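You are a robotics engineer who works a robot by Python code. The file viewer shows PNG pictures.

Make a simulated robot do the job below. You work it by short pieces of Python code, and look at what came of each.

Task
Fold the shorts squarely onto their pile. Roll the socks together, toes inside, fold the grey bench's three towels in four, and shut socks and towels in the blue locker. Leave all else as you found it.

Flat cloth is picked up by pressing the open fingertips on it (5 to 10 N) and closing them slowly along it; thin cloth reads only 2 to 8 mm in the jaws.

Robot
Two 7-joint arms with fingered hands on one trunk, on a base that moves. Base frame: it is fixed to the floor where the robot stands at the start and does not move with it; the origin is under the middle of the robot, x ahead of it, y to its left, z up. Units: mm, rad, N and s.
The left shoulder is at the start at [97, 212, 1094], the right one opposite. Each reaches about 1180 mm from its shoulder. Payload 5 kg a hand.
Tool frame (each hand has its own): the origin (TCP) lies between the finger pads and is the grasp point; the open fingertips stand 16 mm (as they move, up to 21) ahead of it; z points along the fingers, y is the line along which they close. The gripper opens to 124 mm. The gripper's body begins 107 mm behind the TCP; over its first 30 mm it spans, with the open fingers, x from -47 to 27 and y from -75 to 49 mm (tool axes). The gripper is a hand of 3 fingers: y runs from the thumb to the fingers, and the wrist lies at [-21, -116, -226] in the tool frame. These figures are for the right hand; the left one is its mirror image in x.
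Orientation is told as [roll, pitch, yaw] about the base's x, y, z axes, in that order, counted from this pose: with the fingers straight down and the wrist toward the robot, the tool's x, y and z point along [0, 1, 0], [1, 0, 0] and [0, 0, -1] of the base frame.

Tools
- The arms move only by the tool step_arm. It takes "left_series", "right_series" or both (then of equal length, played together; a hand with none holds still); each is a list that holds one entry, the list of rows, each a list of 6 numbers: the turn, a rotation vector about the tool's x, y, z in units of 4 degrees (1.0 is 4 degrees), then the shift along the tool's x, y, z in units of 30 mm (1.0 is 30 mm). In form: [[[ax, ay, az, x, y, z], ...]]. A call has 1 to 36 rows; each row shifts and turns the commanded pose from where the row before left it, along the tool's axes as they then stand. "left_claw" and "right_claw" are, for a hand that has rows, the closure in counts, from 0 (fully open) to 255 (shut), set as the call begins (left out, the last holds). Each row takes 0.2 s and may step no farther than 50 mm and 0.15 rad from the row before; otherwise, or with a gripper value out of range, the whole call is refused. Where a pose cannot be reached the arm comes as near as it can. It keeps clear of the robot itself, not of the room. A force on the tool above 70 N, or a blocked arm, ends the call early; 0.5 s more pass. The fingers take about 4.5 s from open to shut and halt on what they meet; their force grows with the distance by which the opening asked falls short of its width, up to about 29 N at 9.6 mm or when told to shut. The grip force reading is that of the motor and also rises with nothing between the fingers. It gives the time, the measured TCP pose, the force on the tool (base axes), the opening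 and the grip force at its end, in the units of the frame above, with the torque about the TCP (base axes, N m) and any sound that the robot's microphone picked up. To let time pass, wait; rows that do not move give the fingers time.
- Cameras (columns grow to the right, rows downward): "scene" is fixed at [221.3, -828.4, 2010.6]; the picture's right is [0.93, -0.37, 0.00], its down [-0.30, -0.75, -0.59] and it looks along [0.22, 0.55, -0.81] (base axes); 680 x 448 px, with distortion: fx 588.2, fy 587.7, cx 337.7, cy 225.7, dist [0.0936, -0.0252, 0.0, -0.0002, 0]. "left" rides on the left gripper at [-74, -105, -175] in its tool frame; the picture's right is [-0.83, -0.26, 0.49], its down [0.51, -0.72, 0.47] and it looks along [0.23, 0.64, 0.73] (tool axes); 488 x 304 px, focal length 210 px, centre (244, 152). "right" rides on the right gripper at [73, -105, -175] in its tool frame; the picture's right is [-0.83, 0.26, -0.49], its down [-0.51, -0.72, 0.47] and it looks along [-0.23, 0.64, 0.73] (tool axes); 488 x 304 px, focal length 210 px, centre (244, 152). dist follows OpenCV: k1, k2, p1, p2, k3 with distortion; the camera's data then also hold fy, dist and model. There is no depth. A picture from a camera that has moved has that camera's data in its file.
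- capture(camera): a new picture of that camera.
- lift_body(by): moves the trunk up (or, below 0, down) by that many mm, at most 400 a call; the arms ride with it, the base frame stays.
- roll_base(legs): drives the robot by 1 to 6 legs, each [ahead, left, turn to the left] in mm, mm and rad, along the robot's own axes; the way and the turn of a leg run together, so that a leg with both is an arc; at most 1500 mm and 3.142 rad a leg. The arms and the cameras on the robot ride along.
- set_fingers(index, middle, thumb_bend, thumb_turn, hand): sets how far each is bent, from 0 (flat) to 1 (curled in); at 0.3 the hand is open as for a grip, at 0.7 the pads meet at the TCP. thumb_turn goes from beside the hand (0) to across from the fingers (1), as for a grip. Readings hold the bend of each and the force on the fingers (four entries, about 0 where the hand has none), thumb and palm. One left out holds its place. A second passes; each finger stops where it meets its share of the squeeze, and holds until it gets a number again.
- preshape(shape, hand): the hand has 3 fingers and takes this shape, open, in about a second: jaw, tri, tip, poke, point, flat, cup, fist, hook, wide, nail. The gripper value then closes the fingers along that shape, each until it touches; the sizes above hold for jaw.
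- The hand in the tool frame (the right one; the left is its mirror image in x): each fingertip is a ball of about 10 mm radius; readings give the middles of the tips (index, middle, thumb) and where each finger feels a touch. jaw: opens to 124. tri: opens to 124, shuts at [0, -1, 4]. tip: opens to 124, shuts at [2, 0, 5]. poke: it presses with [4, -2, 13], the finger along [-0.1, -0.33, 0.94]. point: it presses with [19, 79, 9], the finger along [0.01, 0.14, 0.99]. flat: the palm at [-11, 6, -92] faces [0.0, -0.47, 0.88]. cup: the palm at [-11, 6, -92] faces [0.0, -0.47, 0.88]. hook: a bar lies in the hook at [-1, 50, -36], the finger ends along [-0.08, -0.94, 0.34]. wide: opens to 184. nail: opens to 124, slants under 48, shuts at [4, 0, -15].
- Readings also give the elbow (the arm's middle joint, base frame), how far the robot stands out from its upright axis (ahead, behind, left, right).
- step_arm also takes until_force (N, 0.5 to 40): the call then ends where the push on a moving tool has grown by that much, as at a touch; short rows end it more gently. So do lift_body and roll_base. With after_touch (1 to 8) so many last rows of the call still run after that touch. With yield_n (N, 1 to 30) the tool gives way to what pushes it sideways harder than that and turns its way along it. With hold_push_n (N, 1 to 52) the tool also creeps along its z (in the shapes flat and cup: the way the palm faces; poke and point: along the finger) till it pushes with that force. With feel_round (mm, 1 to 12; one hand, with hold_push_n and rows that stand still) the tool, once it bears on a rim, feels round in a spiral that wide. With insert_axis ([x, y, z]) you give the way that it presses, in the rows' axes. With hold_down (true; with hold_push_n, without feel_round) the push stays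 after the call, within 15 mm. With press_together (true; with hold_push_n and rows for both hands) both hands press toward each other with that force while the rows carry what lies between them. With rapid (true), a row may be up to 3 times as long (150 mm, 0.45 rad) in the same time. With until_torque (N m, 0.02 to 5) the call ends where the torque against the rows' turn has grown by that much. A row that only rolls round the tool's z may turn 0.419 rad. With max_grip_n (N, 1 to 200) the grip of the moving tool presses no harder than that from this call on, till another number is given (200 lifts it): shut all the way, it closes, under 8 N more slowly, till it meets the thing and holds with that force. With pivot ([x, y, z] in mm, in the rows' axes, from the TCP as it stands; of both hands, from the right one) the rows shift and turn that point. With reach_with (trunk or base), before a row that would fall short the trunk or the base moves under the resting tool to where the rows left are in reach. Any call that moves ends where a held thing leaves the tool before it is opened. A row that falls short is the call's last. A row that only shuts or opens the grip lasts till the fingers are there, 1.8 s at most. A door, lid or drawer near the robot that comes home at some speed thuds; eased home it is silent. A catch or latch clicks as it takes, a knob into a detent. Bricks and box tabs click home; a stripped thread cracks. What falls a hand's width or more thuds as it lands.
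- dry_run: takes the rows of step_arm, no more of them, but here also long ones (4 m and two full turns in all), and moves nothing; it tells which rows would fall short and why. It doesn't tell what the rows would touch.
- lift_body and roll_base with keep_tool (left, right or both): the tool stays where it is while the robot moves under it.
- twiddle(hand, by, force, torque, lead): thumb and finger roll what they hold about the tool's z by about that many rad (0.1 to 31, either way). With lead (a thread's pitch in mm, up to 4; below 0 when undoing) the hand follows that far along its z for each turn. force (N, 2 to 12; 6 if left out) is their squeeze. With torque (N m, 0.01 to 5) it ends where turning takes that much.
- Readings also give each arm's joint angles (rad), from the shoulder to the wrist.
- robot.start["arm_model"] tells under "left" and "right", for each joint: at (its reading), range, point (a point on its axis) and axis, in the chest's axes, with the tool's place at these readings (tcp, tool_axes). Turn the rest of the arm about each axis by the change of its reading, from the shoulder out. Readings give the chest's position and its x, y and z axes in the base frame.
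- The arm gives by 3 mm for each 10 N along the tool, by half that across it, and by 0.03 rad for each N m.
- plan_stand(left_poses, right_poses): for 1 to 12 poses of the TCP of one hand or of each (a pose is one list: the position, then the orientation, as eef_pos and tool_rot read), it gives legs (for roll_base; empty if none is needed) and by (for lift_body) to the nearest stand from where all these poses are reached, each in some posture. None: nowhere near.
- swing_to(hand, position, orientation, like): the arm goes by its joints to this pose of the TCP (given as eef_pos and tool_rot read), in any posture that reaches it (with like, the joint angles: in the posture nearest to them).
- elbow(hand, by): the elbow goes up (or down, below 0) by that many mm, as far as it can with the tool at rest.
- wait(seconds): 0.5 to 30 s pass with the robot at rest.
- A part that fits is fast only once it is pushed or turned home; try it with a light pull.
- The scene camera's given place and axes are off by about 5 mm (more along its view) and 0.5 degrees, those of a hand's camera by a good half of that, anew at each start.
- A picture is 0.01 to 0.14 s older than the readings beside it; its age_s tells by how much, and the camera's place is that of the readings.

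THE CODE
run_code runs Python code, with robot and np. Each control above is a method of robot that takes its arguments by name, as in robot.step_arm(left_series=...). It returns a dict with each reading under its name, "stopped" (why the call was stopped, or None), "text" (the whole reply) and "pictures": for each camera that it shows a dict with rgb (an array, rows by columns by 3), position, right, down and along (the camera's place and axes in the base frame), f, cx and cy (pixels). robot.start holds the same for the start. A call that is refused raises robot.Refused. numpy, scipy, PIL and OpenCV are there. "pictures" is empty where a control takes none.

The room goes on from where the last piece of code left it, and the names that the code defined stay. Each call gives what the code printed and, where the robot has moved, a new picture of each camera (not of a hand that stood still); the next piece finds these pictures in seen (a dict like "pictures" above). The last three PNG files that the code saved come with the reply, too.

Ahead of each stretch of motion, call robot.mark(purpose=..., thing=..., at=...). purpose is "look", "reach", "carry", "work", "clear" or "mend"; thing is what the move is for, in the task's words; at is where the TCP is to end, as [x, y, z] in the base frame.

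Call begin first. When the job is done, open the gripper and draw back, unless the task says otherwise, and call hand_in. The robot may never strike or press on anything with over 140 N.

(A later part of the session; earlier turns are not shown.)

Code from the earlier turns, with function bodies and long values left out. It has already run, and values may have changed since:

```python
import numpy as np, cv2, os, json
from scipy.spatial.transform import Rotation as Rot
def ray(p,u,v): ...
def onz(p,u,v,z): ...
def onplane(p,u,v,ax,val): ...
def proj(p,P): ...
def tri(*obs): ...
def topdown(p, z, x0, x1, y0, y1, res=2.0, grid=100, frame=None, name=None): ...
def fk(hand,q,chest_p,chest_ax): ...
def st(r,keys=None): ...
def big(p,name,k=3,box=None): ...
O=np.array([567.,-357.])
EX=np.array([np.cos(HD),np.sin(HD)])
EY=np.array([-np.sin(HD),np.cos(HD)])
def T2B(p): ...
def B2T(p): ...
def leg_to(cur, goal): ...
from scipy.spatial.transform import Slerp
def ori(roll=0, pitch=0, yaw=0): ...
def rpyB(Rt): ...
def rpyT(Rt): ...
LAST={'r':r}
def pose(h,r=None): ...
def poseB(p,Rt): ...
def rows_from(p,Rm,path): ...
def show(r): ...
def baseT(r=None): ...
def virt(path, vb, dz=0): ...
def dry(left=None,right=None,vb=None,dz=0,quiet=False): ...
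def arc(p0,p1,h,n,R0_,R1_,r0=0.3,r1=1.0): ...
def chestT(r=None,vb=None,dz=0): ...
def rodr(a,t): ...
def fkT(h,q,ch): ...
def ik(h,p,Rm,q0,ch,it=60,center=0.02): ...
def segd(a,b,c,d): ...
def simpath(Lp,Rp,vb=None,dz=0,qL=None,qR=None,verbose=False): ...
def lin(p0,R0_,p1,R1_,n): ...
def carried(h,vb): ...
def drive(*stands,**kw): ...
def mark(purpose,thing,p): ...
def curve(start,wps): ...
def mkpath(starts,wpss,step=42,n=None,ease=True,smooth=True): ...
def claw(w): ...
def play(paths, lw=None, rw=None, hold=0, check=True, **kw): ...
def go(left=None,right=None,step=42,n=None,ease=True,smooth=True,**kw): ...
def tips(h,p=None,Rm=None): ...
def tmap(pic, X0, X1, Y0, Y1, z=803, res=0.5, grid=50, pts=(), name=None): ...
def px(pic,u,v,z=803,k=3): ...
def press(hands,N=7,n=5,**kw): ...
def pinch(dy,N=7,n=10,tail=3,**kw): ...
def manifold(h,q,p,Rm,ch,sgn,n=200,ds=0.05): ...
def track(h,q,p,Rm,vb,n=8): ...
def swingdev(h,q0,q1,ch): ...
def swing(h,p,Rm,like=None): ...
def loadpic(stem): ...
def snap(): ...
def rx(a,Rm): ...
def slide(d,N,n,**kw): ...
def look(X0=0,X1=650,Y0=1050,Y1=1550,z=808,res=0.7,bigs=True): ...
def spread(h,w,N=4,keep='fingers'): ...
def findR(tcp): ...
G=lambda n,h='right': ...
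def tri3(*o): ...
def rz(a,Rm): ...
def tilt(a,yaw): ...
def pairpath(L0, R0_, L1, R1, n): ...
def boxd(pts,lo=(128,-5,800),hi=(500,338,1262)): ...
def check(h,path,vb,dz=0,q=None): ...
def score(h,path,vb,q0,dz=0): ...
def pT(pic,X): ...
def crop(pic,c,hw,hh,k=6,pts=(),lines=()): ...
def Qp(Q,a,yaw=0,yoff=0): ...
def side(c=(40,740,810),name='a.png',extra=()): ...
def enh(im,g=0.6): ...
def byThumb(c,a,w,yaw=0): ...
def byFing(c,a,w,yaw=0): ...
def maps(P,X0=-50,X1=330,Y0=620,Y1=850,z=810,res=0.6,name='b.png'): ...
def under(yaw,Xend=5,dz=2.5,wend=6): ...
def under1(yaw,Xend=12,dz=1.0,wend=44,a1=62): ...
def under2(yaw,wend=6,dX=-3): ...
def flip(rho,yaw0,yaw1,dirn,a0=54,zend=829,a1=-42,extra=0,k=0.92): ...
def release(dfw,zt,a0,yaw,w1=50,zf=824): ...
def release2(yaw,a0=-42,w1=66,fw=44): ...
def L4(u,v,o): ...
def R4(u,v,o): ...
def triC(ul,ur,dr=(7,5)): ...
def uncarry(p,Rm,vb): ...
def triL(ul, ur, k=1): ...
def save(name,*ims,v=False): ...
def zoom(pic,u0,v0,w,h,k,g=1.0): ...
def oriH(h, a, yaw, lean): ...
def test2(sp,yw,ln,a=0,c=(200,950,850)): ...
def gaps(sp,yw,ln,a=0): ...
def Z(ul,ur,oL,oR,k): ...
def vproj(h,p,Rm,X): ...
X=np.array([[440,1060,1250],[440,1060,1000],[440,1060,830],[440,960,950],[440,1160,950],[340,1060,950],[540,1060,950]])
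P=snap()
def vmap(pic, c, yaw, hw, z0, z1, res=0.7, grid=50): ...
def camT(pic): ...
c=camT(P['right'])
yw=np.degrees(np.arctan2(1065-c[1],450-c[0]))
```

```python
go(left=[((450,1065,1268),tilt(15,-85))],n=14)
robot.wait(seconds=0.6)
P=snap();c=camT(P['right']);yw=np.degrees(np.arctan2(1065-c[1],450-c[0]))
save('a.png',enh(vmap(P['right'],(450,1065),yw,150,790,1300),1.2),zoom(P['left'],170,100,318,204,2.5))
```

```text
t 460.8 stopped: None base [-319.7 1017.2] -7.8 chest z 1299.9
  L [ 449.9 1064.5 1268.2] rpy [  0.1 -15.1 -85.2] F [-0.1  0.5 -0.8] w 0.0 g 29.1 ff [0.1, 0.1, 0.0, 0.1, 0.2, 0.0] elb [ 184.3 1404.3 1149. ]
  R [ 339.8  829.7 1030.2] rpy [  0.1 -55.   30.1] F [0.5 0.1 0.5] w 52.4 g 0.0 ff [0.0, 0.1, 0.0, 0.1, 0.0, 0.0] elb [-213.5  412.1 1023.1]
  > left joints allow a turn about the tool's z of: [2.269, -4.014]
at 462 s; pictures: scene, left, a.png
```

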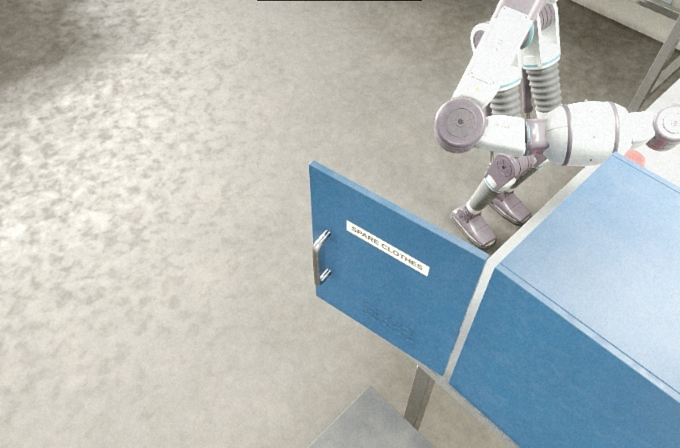

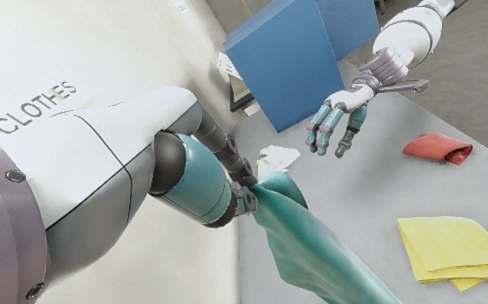

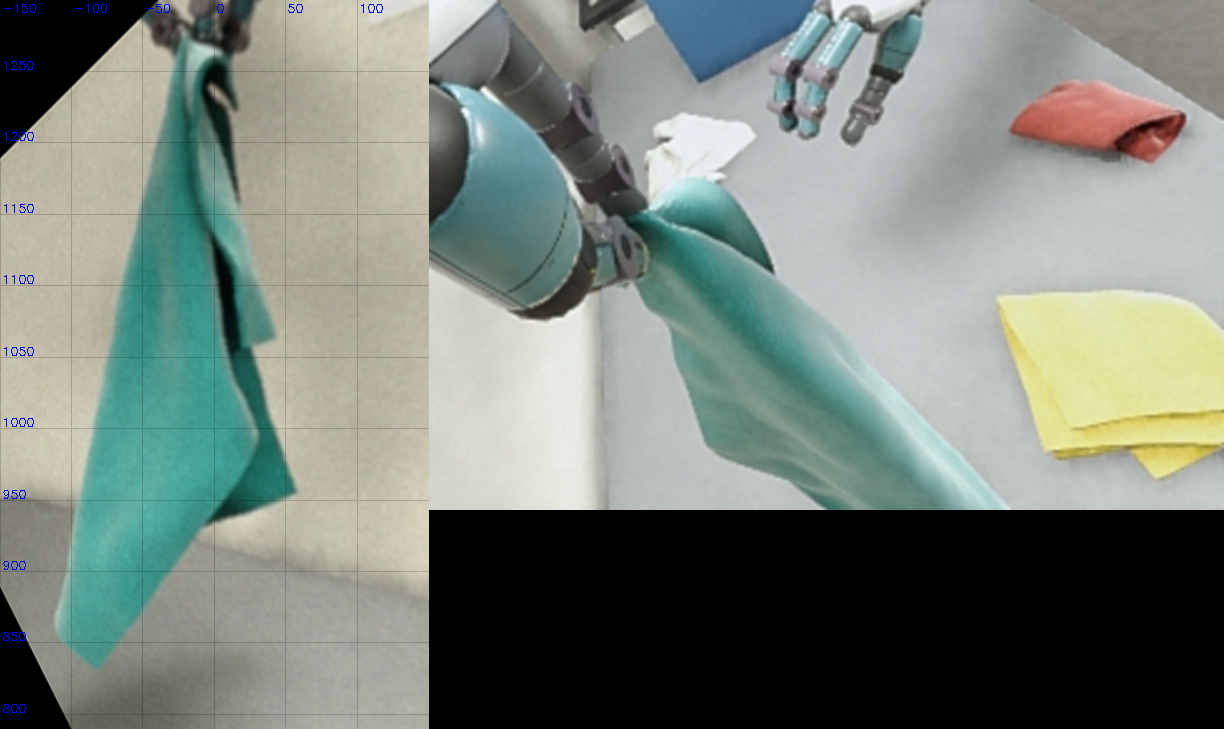

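```python
P1=P
print(pT(P['right'],(450+57*.647,1065-57*.763,955)))
Rg=oriH('right',0,30,70)
check('right',[((450,880,1010),oriH('right',28,30,35)),((550,942,990),Rg),((498,1031,960),Rg)],baseT(),q=LAST['r']['right_joint angles'])
mark('reach','teal towel',(498,1031,960))
go(right=[((550,935,992),Rg)],step=35)
P=snap();save('a.png',zoom(P1['right'],80,100,130,130,5),zoom(P['right'],100,20,230,284,2.6))
```

```text
[[155.6 181.5]]
   r [ 450  880 1010] [1.94, 0.84, -1.92, 1.74, 1.14, 0.0, 1.01] err 0 0.0 elb [   2.2  423.  1273.3] locker 146
   r [550 942 990] [1.82, 0.27, -2.06, 0.66, 0.22, 1.13, 2.59] err 0 0.0 elb [ 152.4  640.6 1214.2] locker 303
   r [ 498 1031  960] [1.81, 0.32, -1.99, 0.98, 0.18, 0.86, 2.55] err 0 0.0 elb [ 143.3  619.4 1209.7] locker 281
t 465.2 stopped: None base [-319.7 1017.2] -7.8 chest z 1299.4
  L [ 450.4 1065.2 1268.5] rpy [  0.1 -15.1 -85.1] F [ 0.2  0.3 -0.6] w 0.0 g 28.6 ff [0.0, 0.0, 0.1, 0.0, 0.1, 0.0] elb [ 184.8 1405.2 1149.1]
  R [550.4 934.7 991.9] rpy [70.2  0.3 30. ] F [ 0.  -1.3 -0.7] w 52.4 g 0.1 ff [0.0, 0.0, 0.0, 0.0, 0.0, 0.0] elb [ 157.2  646.  1230.1]
  > right joints allow a turn about the tool's z of: [0.524, -0.349]
at 466 s; pictures: scene, right, a.png
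```

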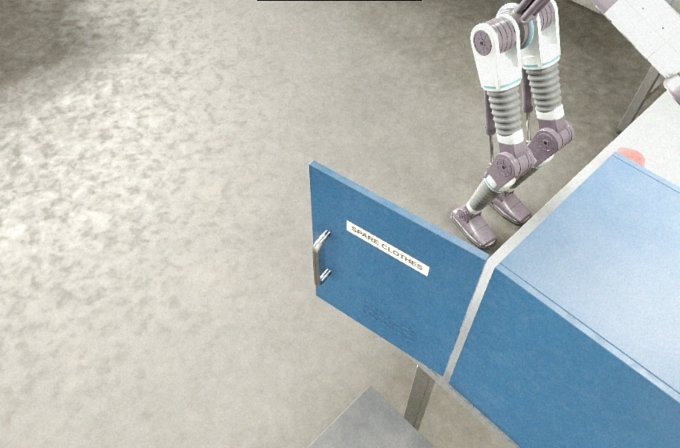

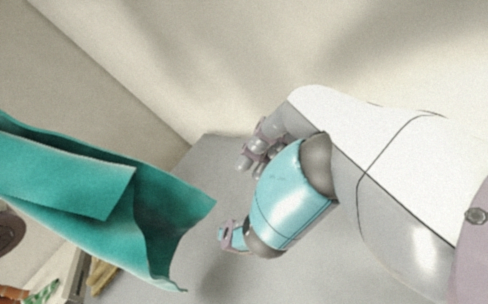

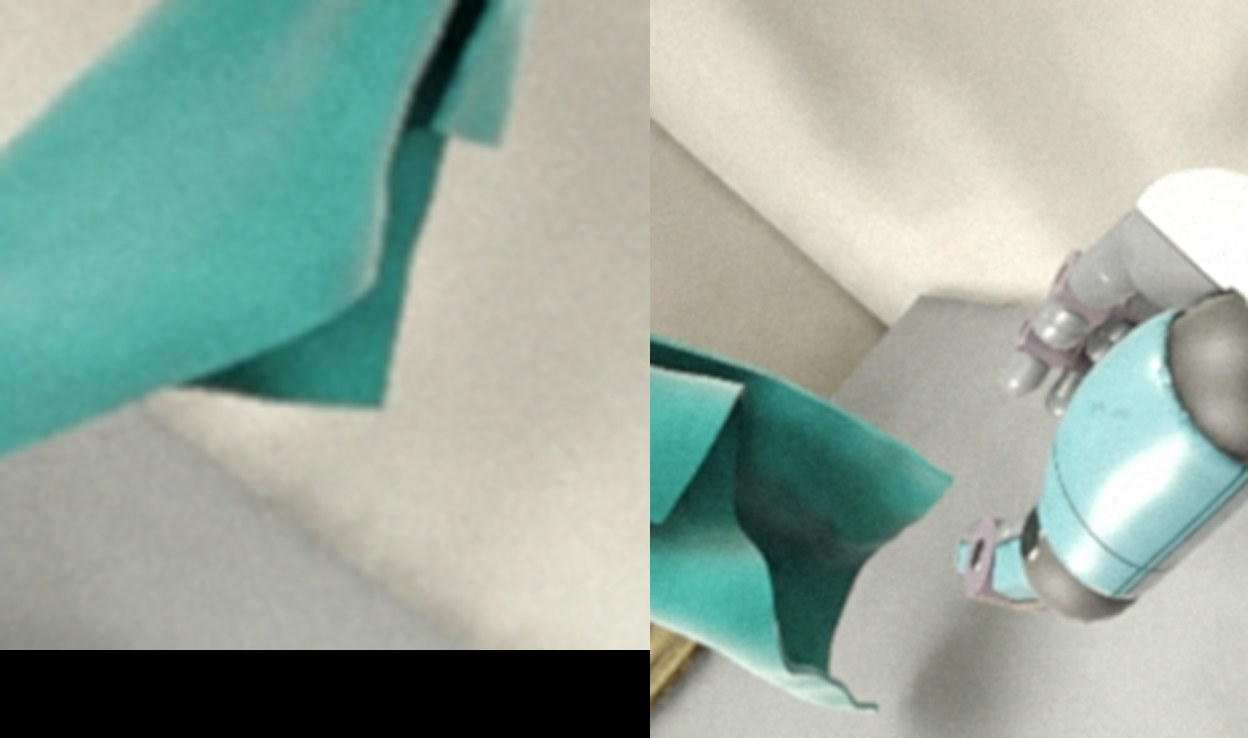

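```python
def tri2(pa,ua,pb,ub):
    X,e=tri((pa,*ua),(pb,*ub));return B2T(X),e
E,e=tri2(P1['right'],(155.9,180.9),P['right'],(215.7,203.3));print('E',E,e)
print('wing',tri2(P1['right'],(179.3,128.7),P['right'],(135,168)),tri2(P1['right'],(167.5,126),P['right'],(105,220)))
print('low',tri2(P1['right'],pT(P1['right'],(450-82*.647,1065+82*.763,832))[0],P['right'],(187,292)))
print('hem up',tri2(P1['right'],(168.5,127),P['right'],(150,165)))
print('hem low',tri2(P1['right'],(125,178),P['right'],(184,233)))
```

```text
E [ 523.7 1045.2  947.2] [0.1, 0.1]
wing (array([ 498.7, 1047.2, 1067.5]), [2.0, 2.0]) (array([ 437.9, 1028.2, 1057.3]), [1.2, 1.2])
low (array([ 372.6, 1097.2,  851. ]), [0.2, 0.2])
hem up (array([ 509.4, 1077.8, 1055.1]), [3.1, 3.1])
hem low (array([ 459.9, 1065.6,  941.1]), [5.7, 5.7])
at 466 s; pictures: none, as the robot has not moved
```

```python
Rg=oriH('right',0,42,70)
go(right=[((548,1005,990),oriH('right',0,39,70)),((510,1057,972),Rg)],step=20)
Pm=snap()
p,Rm=pose('right');play({'right':[(p,Rm)]*11},rw=0,check=False)
P=snap();save('a.png',zoom(Pm['right'],130,90,200,180,3.5),zoom(P['right'],130,90,200,180,3.5))
```

```text
t 469.0 stopped: None base [-319.6 1017.3] -7.8 chest z 1299.5
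  L [ 450.  1065.1 1268.7] rpy [  0.1 -15.1 -85.1] F [ 0.   0.3 -1. ] w 0.0 g 29.4 ff [0.0, 0.0, 0.0, 0.0, 0.0, 0.0] elb [ 184.8 1405.2 1149.1]
  R [ 510.2 1057.2  970.7] rpy [69.7 -0.2 41.7] F [-0.4 -1.3 -1. ] w 52.4 g 0.0 ff [0.0, 0.0, 0.0, 0.0, 0.1, 0.0] elb [ 172.5  724.2 1201. ]
  > right joints allow a turn about the tool's z of: [0.524, -0.175]
t 474.0 stopped: None base [-319.7 1017.2] -7.8 chest z 1299.5
  L [ 450.1 1065.1 1268.6] rpy [  0.1 -15.1 -85.1] F [ 0.1  0.3 -1.1] w 0.0 g 29.2 ff [0.0, 0.0, 0.0, 0.1, 0.0, 0.0] elb [ 184.8 1405.2 1149.1]
  R [ 510.5 1057.1  971. ] rpy [69.7 -0.3 41.7] F [-0.4 -1.2 -0.9] w 0.0 g 30.0 ff [0.1, 0.1, 0.1, 0.0, 0.0, 0.0] elb [ 172.5  724.2 1201. ]
  > right joints allow a turn about the tool's z of: [0.524, -0.175]
at 474 s; pictures: scene, right, a.png
```

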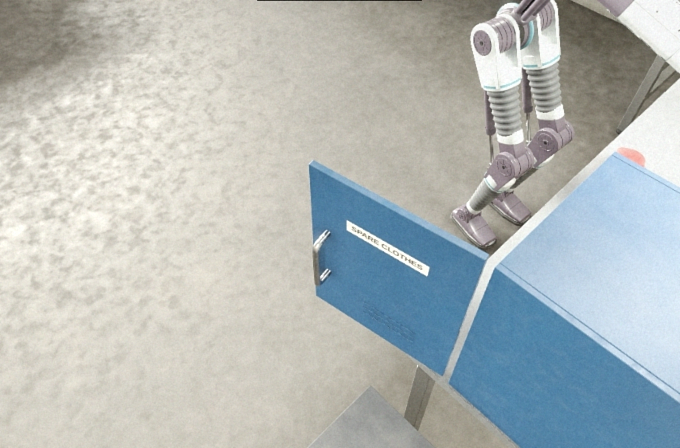

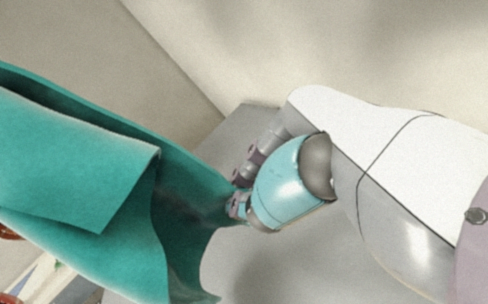

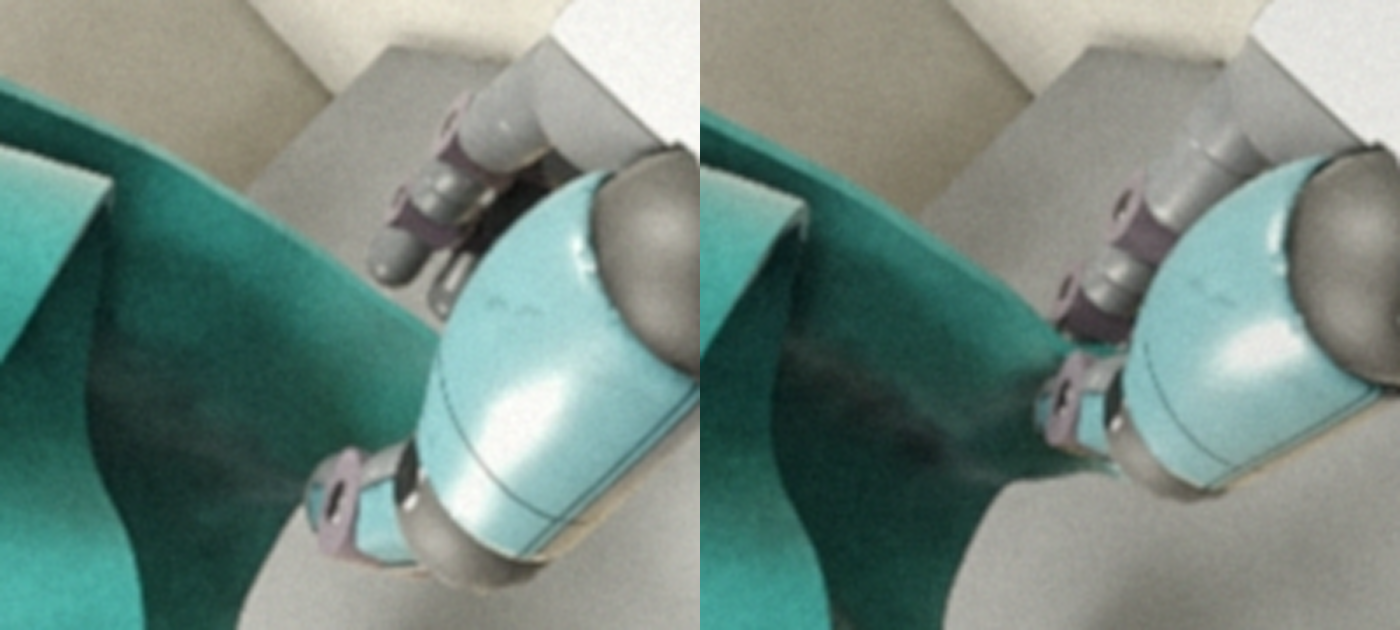

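```python
mark('work','teal towel',(460,1020,1280))
Lw=[((455,1170,1255),oriH('left',10,-70,10)),((455,1240,1160),oriH('left',5,-50,35)),((445,1195,1055),oriH('left',0,-35,60))]
Rw=[((505,990,1040),oriH('right',0,32,50)),((480,975,1170),oriH('right',8,18,22)),((460,1020,1280),oriH('right',15,7,0))]
print([round(np.linalg.norm(np.array(a[0])-b[0])) for a,b in zip(Lw,Rw)])
check('left',Lw,baseT(),q=LAST['r']['left_joint angles']);check('right',Rw,baseT(),q=LAST['r']['right_joint angles'])
go(left=Lw,right=Rw,step=30)
P=snap();save('a.png',cv2.resize(P['left']['rgb'],None,fx=1.6,fy=1.6),cv2.resize(P['right']['rgb'],None,fx=1.6,fy=1.6))
```

```text
[285, 266, 285]
   l [ 455 1170 1255] [1.59, 0.83, -0.62, 1.52, 1.78, -1.55, -0.37] err 0 0.0 elb [ 136.4 1509.  1197.6] locker 954
   l [ 455 1240 1160] [1.4, 0.95, -0.62, 1.43, 1.93, -1.46, -0.13] err 0 0.0 elb [  82.1 1555.4 1160.7] locker 954
   l [ 445 1195 1055] [1.09, 0.85, -0.45, 1.41, 2.02, -1.31, 0.07] err 0 0.0 elb [  46.3 1534.  1062.7] locker 954
   r [ 505  990 1040] [2.11, 0.37, -2.17, 1.16, 0.03, 0.73, 2.62] err 0 0.0 elb [ 137.2  593.8 1340.3] locker 268
   r [ 480  975 1170] [2.71, 0.27, -2.57, 1.68, -0.13, 0.11, 3.0] err 1 0.01 elb [  50.1  641.9 1587.3] locker 441
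   r [ 460 1020 1280] [2.9, 0.17, -2.57, 1.71, -0.15, 0.06, 3.0] err 16 0.39 elb [  -2.6  698.1 1659.8] locker 532
NOT RUN: ['right hand would fall short: row 11, 12, 13, 14, 15 (row 11: joint 3, 7 at its end (1 is at the shoulder); short by 12.0 mm and 0.07 rad; another posture of the arm reaches the last pose; with reach_with the robot looks for a place from which the rows are in reach)']
Traceback (most recent call last):
  File "code155", line 6, in <module>
    go(left=Lw,right=Rw,step=30)
    ~~^^^^^^^^^^^^^^^^^^^^^^^^^^
  File "code18", line 52, in go
    return play({h:p for (h,_),p in zip(hs,ps)},**kw)
  File "code18", line 40, in play
    print('NOT RUN:',[l for l in d['text'].split('\n') if 'fingertips' not in l]);raise RuntimeError('out of reach')
                                                                                  ^^^^^^^^^^^^^^^^^^^^^^^^^^^^^^^^^^
RuntimeError: out of reach
at 474 s; pictures: scene
```

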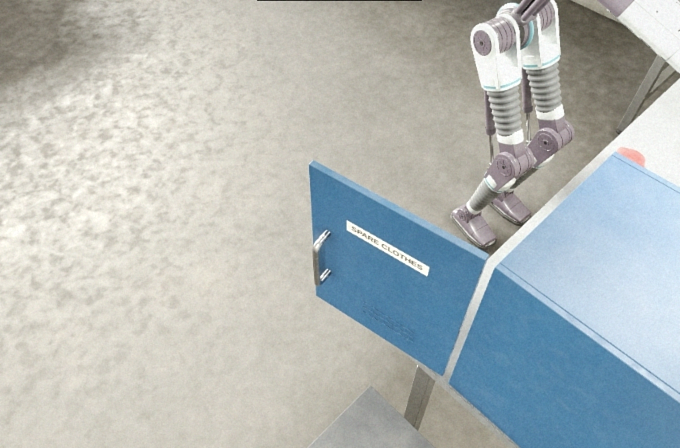

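```python
def mid(Ra,Rb,f): return Slerp([0,1],Rot.from_matrix([Ra,Rb]))(f).as_matrix()
Rn=pose('right')[1]
for Rw in ([((470,960,1010),mid(Rn,tilt(55,30),0.5)),((420,940,1090),tilt(55,28)),((450,1020,1280),tilt(40,10))],
           [((480,980,1020),mid(Rn,tilt(55,25),0.45)),((450,965,1130),mid(Rn,tilt(55,25),0.95)),((460,1020,1280),tilt(45,10))]):
    ps=mkpath([pose('left'),pose('right')],[Lw,Rw],30)
    print(max(np.linalg.norm(a[0]-b[0]) for a,b in zip(*ps)),len(ps[0]))
    check('right',ps[1][2::4]+[ps[1][-1]],baseT(),q=LAST['r']['right_joint angles'])
    dry(ps[0][:36],ps[1][:36])
```

```text
324.6307672020687 34
   r [ 503.4 1031.9  975.6] [1.83, 0.27, -1.97, 0.87, 0.07, 0.98, 2.5] err 0 0.0 elb [ 154.1  643.2 1218. ] locker 305
   r [489.7 991.8 988. ] [1.89, 0.48, -1.94, 1.22, 0.02, 0.64, 2.33] err 0 0.0 elb [ 115.2  552.4 1248.1] locker 215
   r [ 475.   964.9 1004.1] [1.91, 0.63, -1.9, 1.49, 0.03, 0.32, 2.11] err 0 0.0 elb [  73.3  492.4 1260.8] locker 164
   r [ 457.2  952.8 1022.8] [1.83, 0.75, -1.77, 1.72, 0.09, 0.01, 1.79] err 0 0.0 elb [  30.9  451.1 1236.4] locker 149
   r [ 435.1  944.4 1046.5] [1.57, 0.83, -1.46, 1.92, 0.0, -0.28, 1.54] err 0 0.0 elb [ -16.   430.4 1163.9] locker 170
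   r [ 420.8  940.2 1079.1] [1.34, 0.81, -1.22, 2.06, -0.23, -0.5, 1.41] err 0 0.0 elb [ -45.   438.2 1098.8] locker 199
   r [ 423.1  950.8 1132.9] [1.46, 0.76, -1.23, 2.14, -0.07, -0.79, 1.29] err 0 0.0 elb [  -8.4  452.3 1125. ] locker 178
   r [ 437.3  991.4 1222.2] [1.66, 0.59, -1.21, 2.11, 0.21, -1.15, 1.18] err 0 0.0 elb [  71.6  508.2 1183.5] locker 179
   r [ 450. 1020. 1280.] [1.79, 0.47, -1.19, 2.03, 0.34, -1.33, 1.15] err 0 0.0 elb [ 114.6  555.  1231. ] locker 217
every row is in reach
303.48611033290985 29
   r [ 503.4 1033.8  978.1] [1.84, 0.27, -1.98, 0.9, 0.07, 0.95, 2.5] err 0 0.0 elb [ 153.7  639.7 1223.4] locker 302
   r [491.  998.3 997.3] [1.92, 0.48, -1.96, 1.27, 0.04, 0.57, 2.33] err 0 0.0 elb [ 115.   549.9 1262.9] locker 212
   r [ 479.1  979.3 1022. ] [1.97, 0.62, -1.94, 1.55, 0.1, 0.21, 2.07] err 0 0.0 elb [  77.3  495.7 1282.5] locker 167
   r [ 465.2  971.2 1053.1] [1.85, 0.73, -1.74, 1.78, 0.17, -0.15, 1.71] err 0 0.0 elb [  38.7  457.1 1245.4] locker 149
   r [ 453.1  966.1 1094.6] [1.62, 0.77, -1.43, 1.96, 0.02, -0.46, 1.5] err 0 0.0 elb [   9.1  447.  1174.1] locker 161
   r [ 450.4  968.2 1152. ] [1.57, 0.73, -1.31, 2.06, -0.05, -0.74, 1.38] err 0 0.0 elb [  18.8  461.7 1157.4] locker 165
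   r [ 456.6 1005.4 1246.9] [1.74, 0.56, -1.27, 2.07, 0.18, -1.15, 1.25] err 0 0.0 elb [  88.4  520.9 1211.6] locker 187
   r [ 460. 1020. 1280.] [1.78, 0.48, -1.23, 2.03, 0.23, -1.27, 1.2] err 0 0.0 elb [ 110.7  549.9 1226.5] locker 213
every row is in reach
at 474 s; pictures: scene
```

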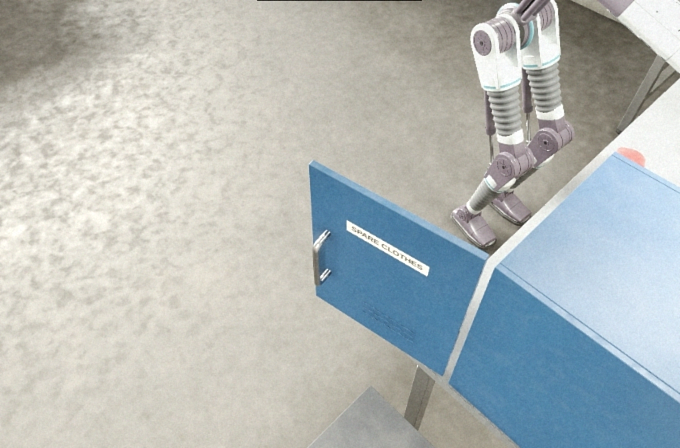

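```python
play({'left':ps[0],'right':ps[1]})
P=snap();save('a.png',cv2.resize(P['left']['rgb'],None,fx=1.6,fy=1.6),cv2.resize(P['right']['rgb'],None,fx=1.6,fy=1.6))
print(np.round(LAST['r']['right_joint angles'],2),np.round(LAST['r']['left_joint angles'],2))
```

```text
t 480.3 stopped: None base [-319.7 1017.2] -7.8 chest z 1299.8
  L [ 445.5 1194.8 1056.6] rpy [-60.   -0.1 -35.2] F [-0.2 -0.3  3.2] w 0.0 g 29.3 ff [0.0, 0.1, 0.0, 0.1, 0.1, 0.1] elb [  50.8 1492.  1019. ]
  R [ 460.7 1020.7 1279.9] rpy [  0.  -45.   10.3] F [ 0.2  2.2 -2.3] w 0.0 g 28.9 ff [0.1, 0.1, 0.0, 0.1, 0.0, 0.0] elb [ 100.3  532.2 1349. ]
  > left joints allow a turn about the tool's z of: [1.396, -2.618]
  > right joints allow a turn about the tool's z of: [1.745, -6.283]
[ 2.1  0.5 -1.6  2.   0.3 -1.2  1.5] [ 1.   0.7 -0.2  1.4  1.9 -1.4  0.1]
at 481 s; pictures: scene, right, left, a.png
```

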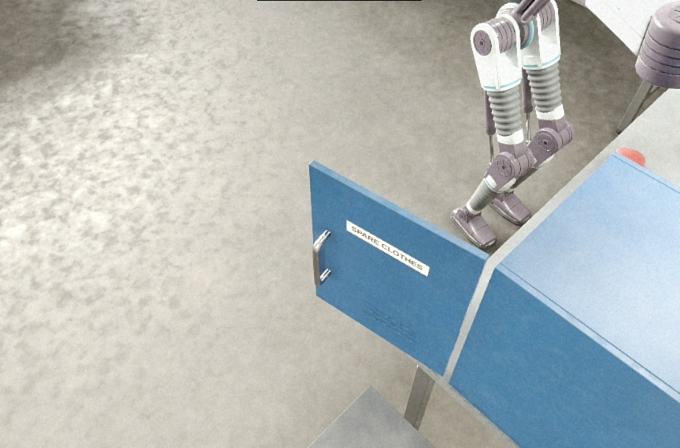

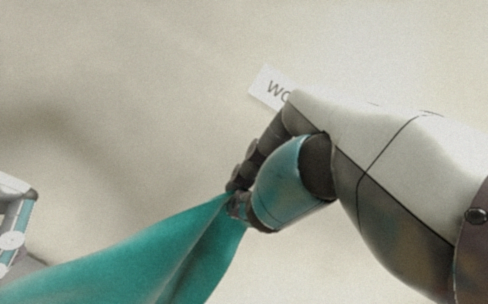

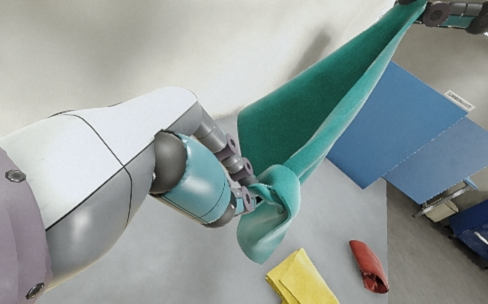

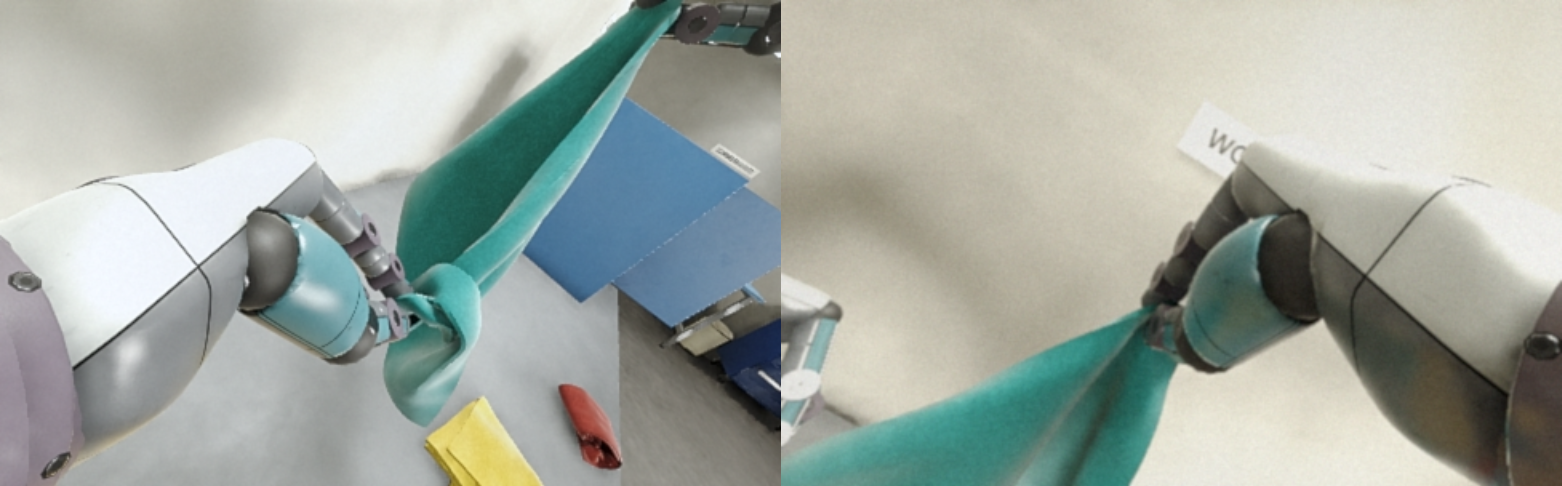

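```python
p,Rm=pose('left')
seq=lin(p,Rm,p+[0,-45,-15],Rm,5)
play({'left':seq},lw=54)
p,Rm=pose('left')
go(left=[(p+[10,40,5],Rm),((440,1270,1010),oriH('left',15,-25,55))],step=25)
robot.wait(seconds=1.0)
P=snap();c=camT(P['left']);yw=np.degrees(np.arctan2(1020-c[1],460-c[0]));print(c,yw)
save('a.png',enh(vmap(P['left'],(462,1020),yw,170,790,1300),1.2),cv2.resize(P['right']['rgb'],None,fx=1.6,fy=1.6))
```

```text
t 486.4 stopped: None base [-319.7 1017.2] -7.8 chest z 1299.7
  L [ 444.8 1149.5 1039.9] rpy [-59.8  -0.  -35.3] F [-0.7  1.1  0.5] w 54.2 g 0.2 ff [0.1, 0.1, 0.1, 0.1, 0.0, 0.0] elb [  54.6 1472.1 1004.8]
  R [ 460.8 1020.2 1280.3] rpy [  0.  -45.1  10.3] F [ 0.7  0.6 -0.2] w 0.0 g 29.1 ff [0.1, 0.1, 0.1, 0.0, 0.0, 0.0] elb [  99.9  531.2 1349. ]
  > left joints allow a turn about the tool's z of: [1.396, -2.618]
t 488.9 stopped: None base [-319.6 1017.1] -7.8 chest z 1299.2
  L [ 441.  1270.  1009.7] rpy [-56.2  -8.4 -12.5] F [-0.4  0.9  0.3] w 54.2 g 0.0 ff [0.0, 0.0, 0.0, 0.1, 0.1, 0.0] elb [ -66.9 1547.4  983.1]
  R [ 460.9 1020.2 1280.2] rpy [  0.1 -45.1  10.3] F [0.9 0.3 0. ] w 0.0 g 28.8 ff [0.0, 0.0, 0.1, 0.0, 0.0, 0.0] elb [ 100.1  531.1 1347.8]
  > left joints allow a turn about the tool's z of: [2.094, -3.316]
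[ 339.4 1400.1 1152.1] -72.39928781617695
at 491 s; pictures: scene, left, a.png
```

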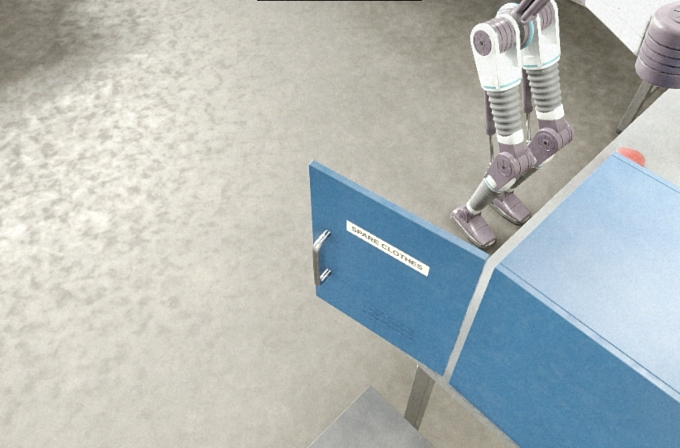

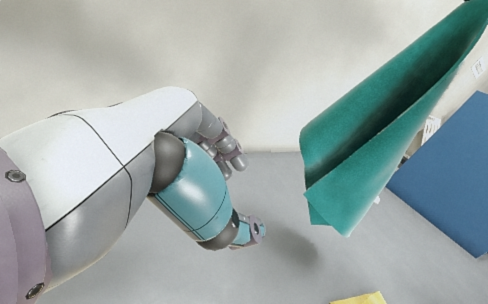

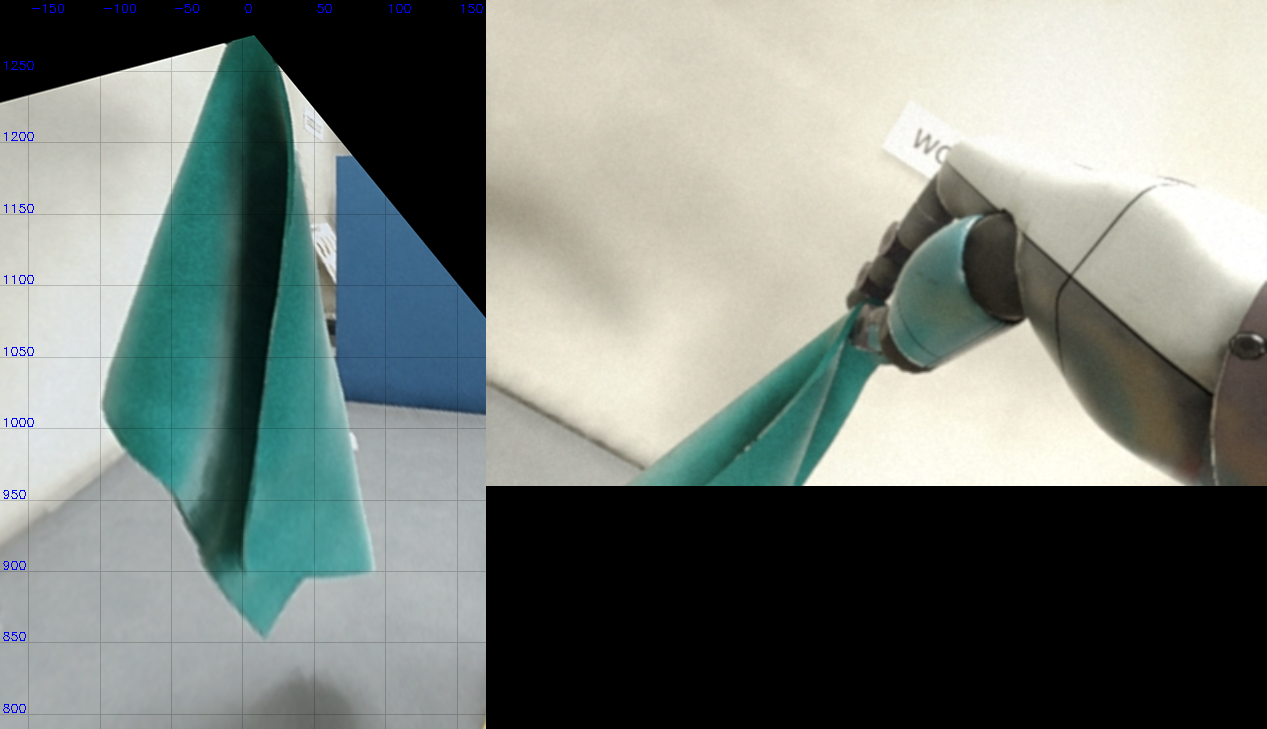

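```python
P1=P;pr1=pose('right')
mark('reach','teal towel',(390,1090,985))
Lw=[((462,1195,1010),oriH('left',0,-42,65))];Rw=[((460,1020,1285),tilt(45,42))]
go(left=Lw,right=Rw,n=10)
robot.wait(seconds=1.0)
P=snap();save('a.png',zoom(P1['left'],250,60,200,200,3.5),zoom(P['left'],220,40,268,264,2.65))
```

```text
t 494.6 stopped: None base [-319.7 1017.2] -7.8 chest z 1298.8
  L [ 461.1 1195.  1010.2] rpy [-65.1  -0.2 -42. ] F [-1.   0.9  0.7] w 54.2 g 0.0 ff [0.0, 0.1, 0.1, 0.0, 0.1, 0.0] elb [  81.  1454.8 1015.9]
  R [ 459.8 1019.6 1285.3] rpy [ -0.2 -44.7  41.8] F [ 0.5 -0.1 -0.9] w 0.0 g 28.9 ff [0.0, 0.0, 0.0, 0.1, 0.0, 0.0] elb [  50.2  473.9 1369. ]
  > left joints allow a turn about the tool's z of: [1.047, -2.443]
  > right joints allow a turn about the tool's z of: [2.443, -5.585]
at 497 s; pictures: scene, right, left, a.png
```

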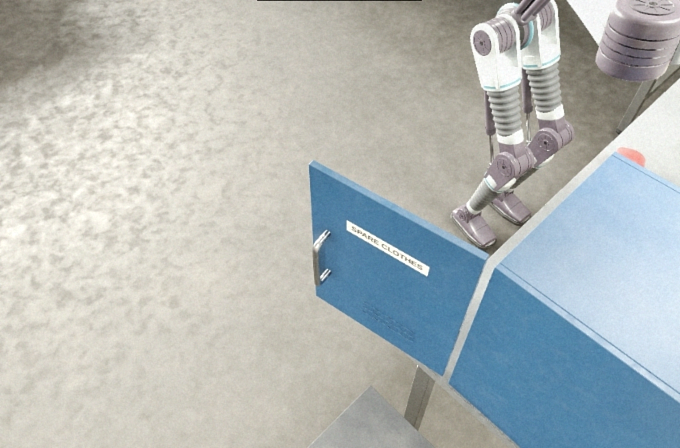

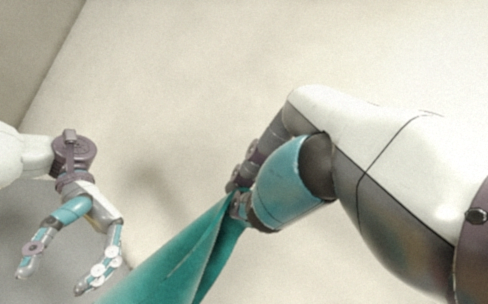

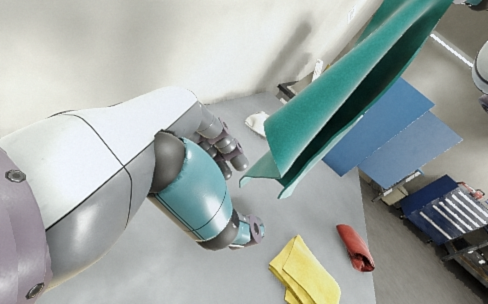

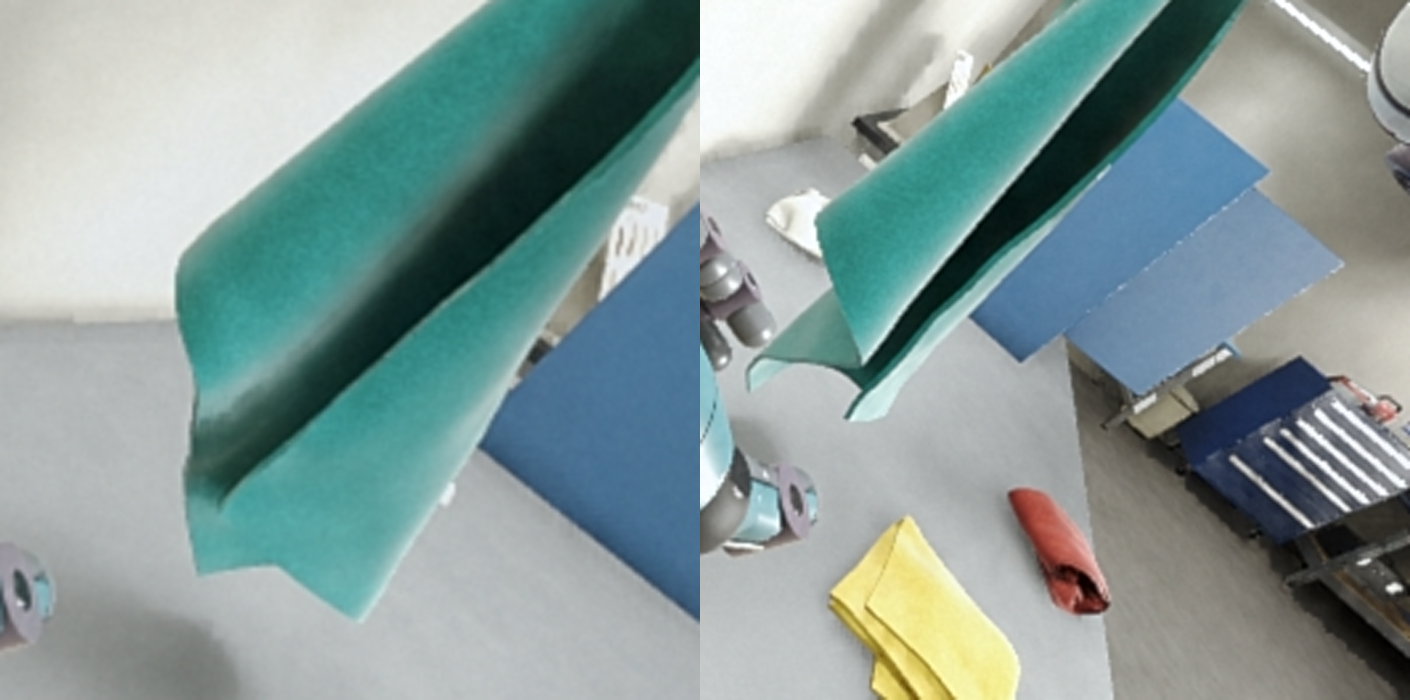

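```python
RT3=np.array([[EX[0],EY[0],0],[EX[1],EY[1],0],[0,0,1.]])
def toB(p): return np.r_[O+p[0]*EX+p[1]*EY,p[2]]
def moved(pic,A,B):
    # the picture as if its camera had ridden with a hand from pose A to pose B (bench frame)
    Q=RT3@B[1]@A[1].T@RT3.T;q=dict(pic)
    q['position']=Q@(np.array(pic['position'])-toB(A[0]))+toB(B[0])
    for k in('right','down','along'):q[k]=Q@np.array(pic[k])
    return q
Pv=moved(P1['left'],pr1,pose('right'))
print('D',tri2(Pv,(313.5,205.8),P['left'],(274.6,196.9)))
print('fold',tri2(Pv,(250+360/3.5,60+620/3.5),P['left'],(220+185/2.65,40+418/2.65)))
print('low',tri2(Pv,(250+198/3.5,60+574/3.5),P['left'],(220+48/2.65,40+388/2.65)))
print('far',tri2(Pv,(250+178/3.5,60+275/3.5),P['left'],(220+116/2.65,40+222/2.65)))
print('lobe',tri2(Pv,(250+197/3.5,60+410/3.5),P['left'],(220+163/2.65,40+365/2.65)))
print(camT(P['left']))
```

```text
D (array([ 413.4, 1054.4,  941.7]), [1.7, 1.7])
fold (array([379.1, 978.8, 921.5]), [7.8, 7.8])
low (array([472. , 982.4, 838.6]), [2.6, 2.6])
far (array([ 501.1, 1096. , 1030.6]), [12.2, 12.2])
lobe (array([ 431.6, 1085.9,  989. ]), [5.2, 5.2])
[ 468.3 1360.6 1150.4]
at 497 s; pictures: none, as the robot has not moved
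```

```python
P2=P
Rg=oriH('left',0,-20,82);T_=np.array([405,1042,958.])
check('left',[(T_-Rg[:,2]*55,Rg),(T_,Rg)],baseT(),q=LAST['r']['left_joint angles'])
go(left=[(T_-Rg[:,2]*62,Rg)],lw=40,step=20)
P=snap();save('a.png',zoom(P['left'],200,110,170,150,5))
```

```text
l [ 423.6 1093.2  965.7] [0.71, 0.49, -0.1, 1.53, 1.83, -1.11, 0.25] err 0 0.0 elb [ -38.4 1418.   900.6] locker 954
   l [ 405. 1042.  958.] [0.68, 0.43, -0.12, 1.6, 1.74, -1.07, 0.29] err 0 0.0 elb [ -50.3 1390.8  882.5] locker 954
t 500.5 stopped: None base [-319.7 1017.2] -7.8 chest z 1300.0
  L [ 425.6 1099.8  966. ] rpy [-81.6  -0.1 -20. ] F [-1.7  1.8  1.1] w 41.2 g 0.1 ff [0.0, 0.0, 0.0, 0.1, 0.0, 0.2] elb [ -35.7 1437.   913.9]
  R [ 459.6 1019.5 1285.5] rpy [ -0.2 -44.7  41.8] F [ 0.3  0.2 -0.4] w 0.0 g 28.9 ff [0.0, 0.1, 0.0, 0.1, 0.0, 0.0] elb [  50.2  473.9 1369. ]
  > left joints allow a turn about the tool's z of: [1.745, -2.793]
at 501 s; pictures: scene, left, a.png
```

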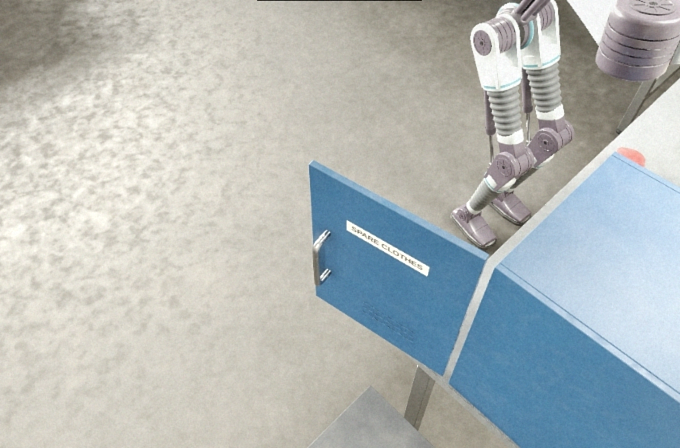

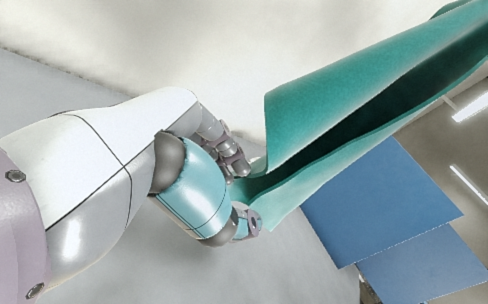

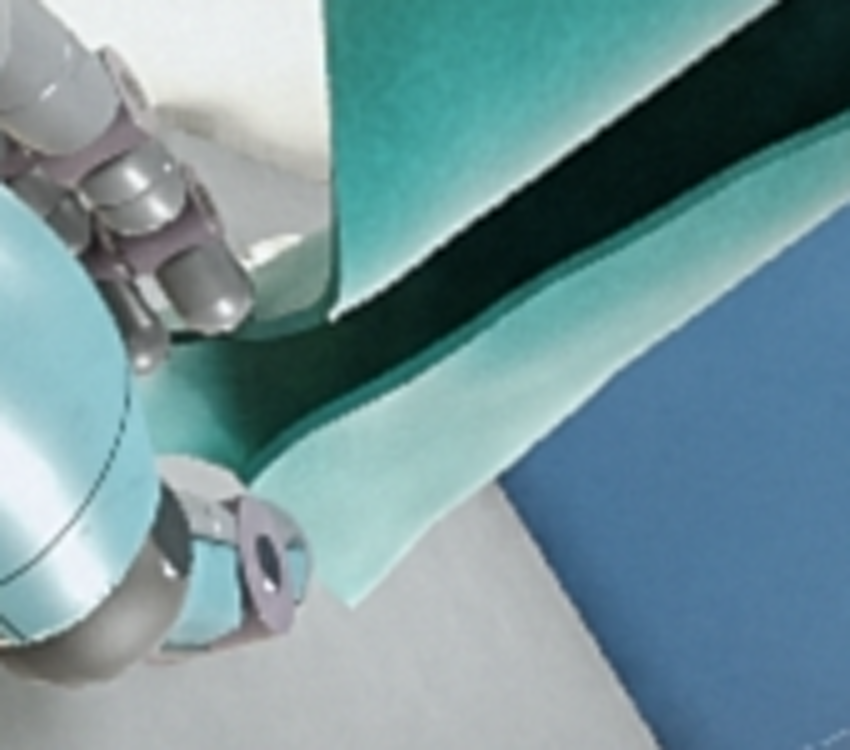

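```python
print('tip',tri2(P2['left'],(281,177.2),P['left'],(266.5,173.5)))
print('fold',tri2(P2['left'],(289.3,197.2),P['left'],(269.9,230.9)))
print('D',tri2(P2['left'],(274.6,196.9),P['left'],(245,212)))
print('D proj',(pT(P['left'],[(413.4,1054.4,941.7),(413.4,1054.4,957),(414,1054.4,990)])-[200,110]+0.5)*5)
print(tips('left'))
```

```text
tip (array([ 433.6, 1085.5,  995.3]), [0.5, 0.5])
fold (array([ 384.3, 1004. ,  929.3]), [1.0, 1.0])
D (array([ 414.7, 1060.7,  941.6]), [2.1, 2.1])
D proj [[250.8 512.9]
 [299.4 482.4]
 [409.8 410. ]]
[[ 452.2 1083.6  972.8]
 [ 452.5 1086.5  950.9]
 [ 395.5 1106.9  965.7]]
at 501 s; pictures: none, as the robot has not moved
```

```python
Rg=oriH('left',0,-23,82)
go(left=[((404,1044,958),Rg)],n=5)
p,Rm=pose('left');play({'left':[(p,Rm)]*9},lw=0,check=False)
P=snap();save('a.png',zoom(P['left'],200,110,170,150,4))
```

```text
t 502.2 stopped: None base [-319.6 1017.3] -7.8 chest z 1299.7
  L [ 405.  1043.2  958.3] rpy [-82.    0.1 -23.1] F [-0.8  1.3  1. ] w 41.2 g 0.1 ff [0.0, 0.0, 0.0, 0.0, 0.0, 0.0] elb [ -34.1 1417.9  904. ]
  R [ 459.5 1019.5 1285.4] rpy [ -0.2 -44.7  41.8] F [ 0.4  0.1 -0.4] w 0.0 g 29.0 ff [0.0, 0.0, 0.0, 0.1, 0.0, 0.0] elb [  50.2  473.9 1369. ]
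  > left joints allow a turn about the tool's z of: [1.745, -2.967]
t 506.7 stopped: None base [-319.7 1017.2] -7.8 chest z 1299.7
  L [ 405.1 1043.4  958. ] rpy [-82.    0.1 -23.1] F [-1.   1.3  1. ] w 0.0 g 29.1 ff [0.0, 0.0, 0.0, 0.0, 0.0, 0.0] elb [ -34.1 1417.9  904. ]
  R [ 459.6 1019.5 1285.2] rpy [ -0.2 -44.7  41.8] F [ 0.1  0.1 -0.6] w 0.0 g 28.6 ff [0.1, 0.0, 0.1, 0.0, 0.0, 0.0] elb [  50.2  473.9 1369. ]
  > left joints allow a turn about the tool's z of: [1.745, -2.967]
at 507 s; pictures: scene, left, a.png
```

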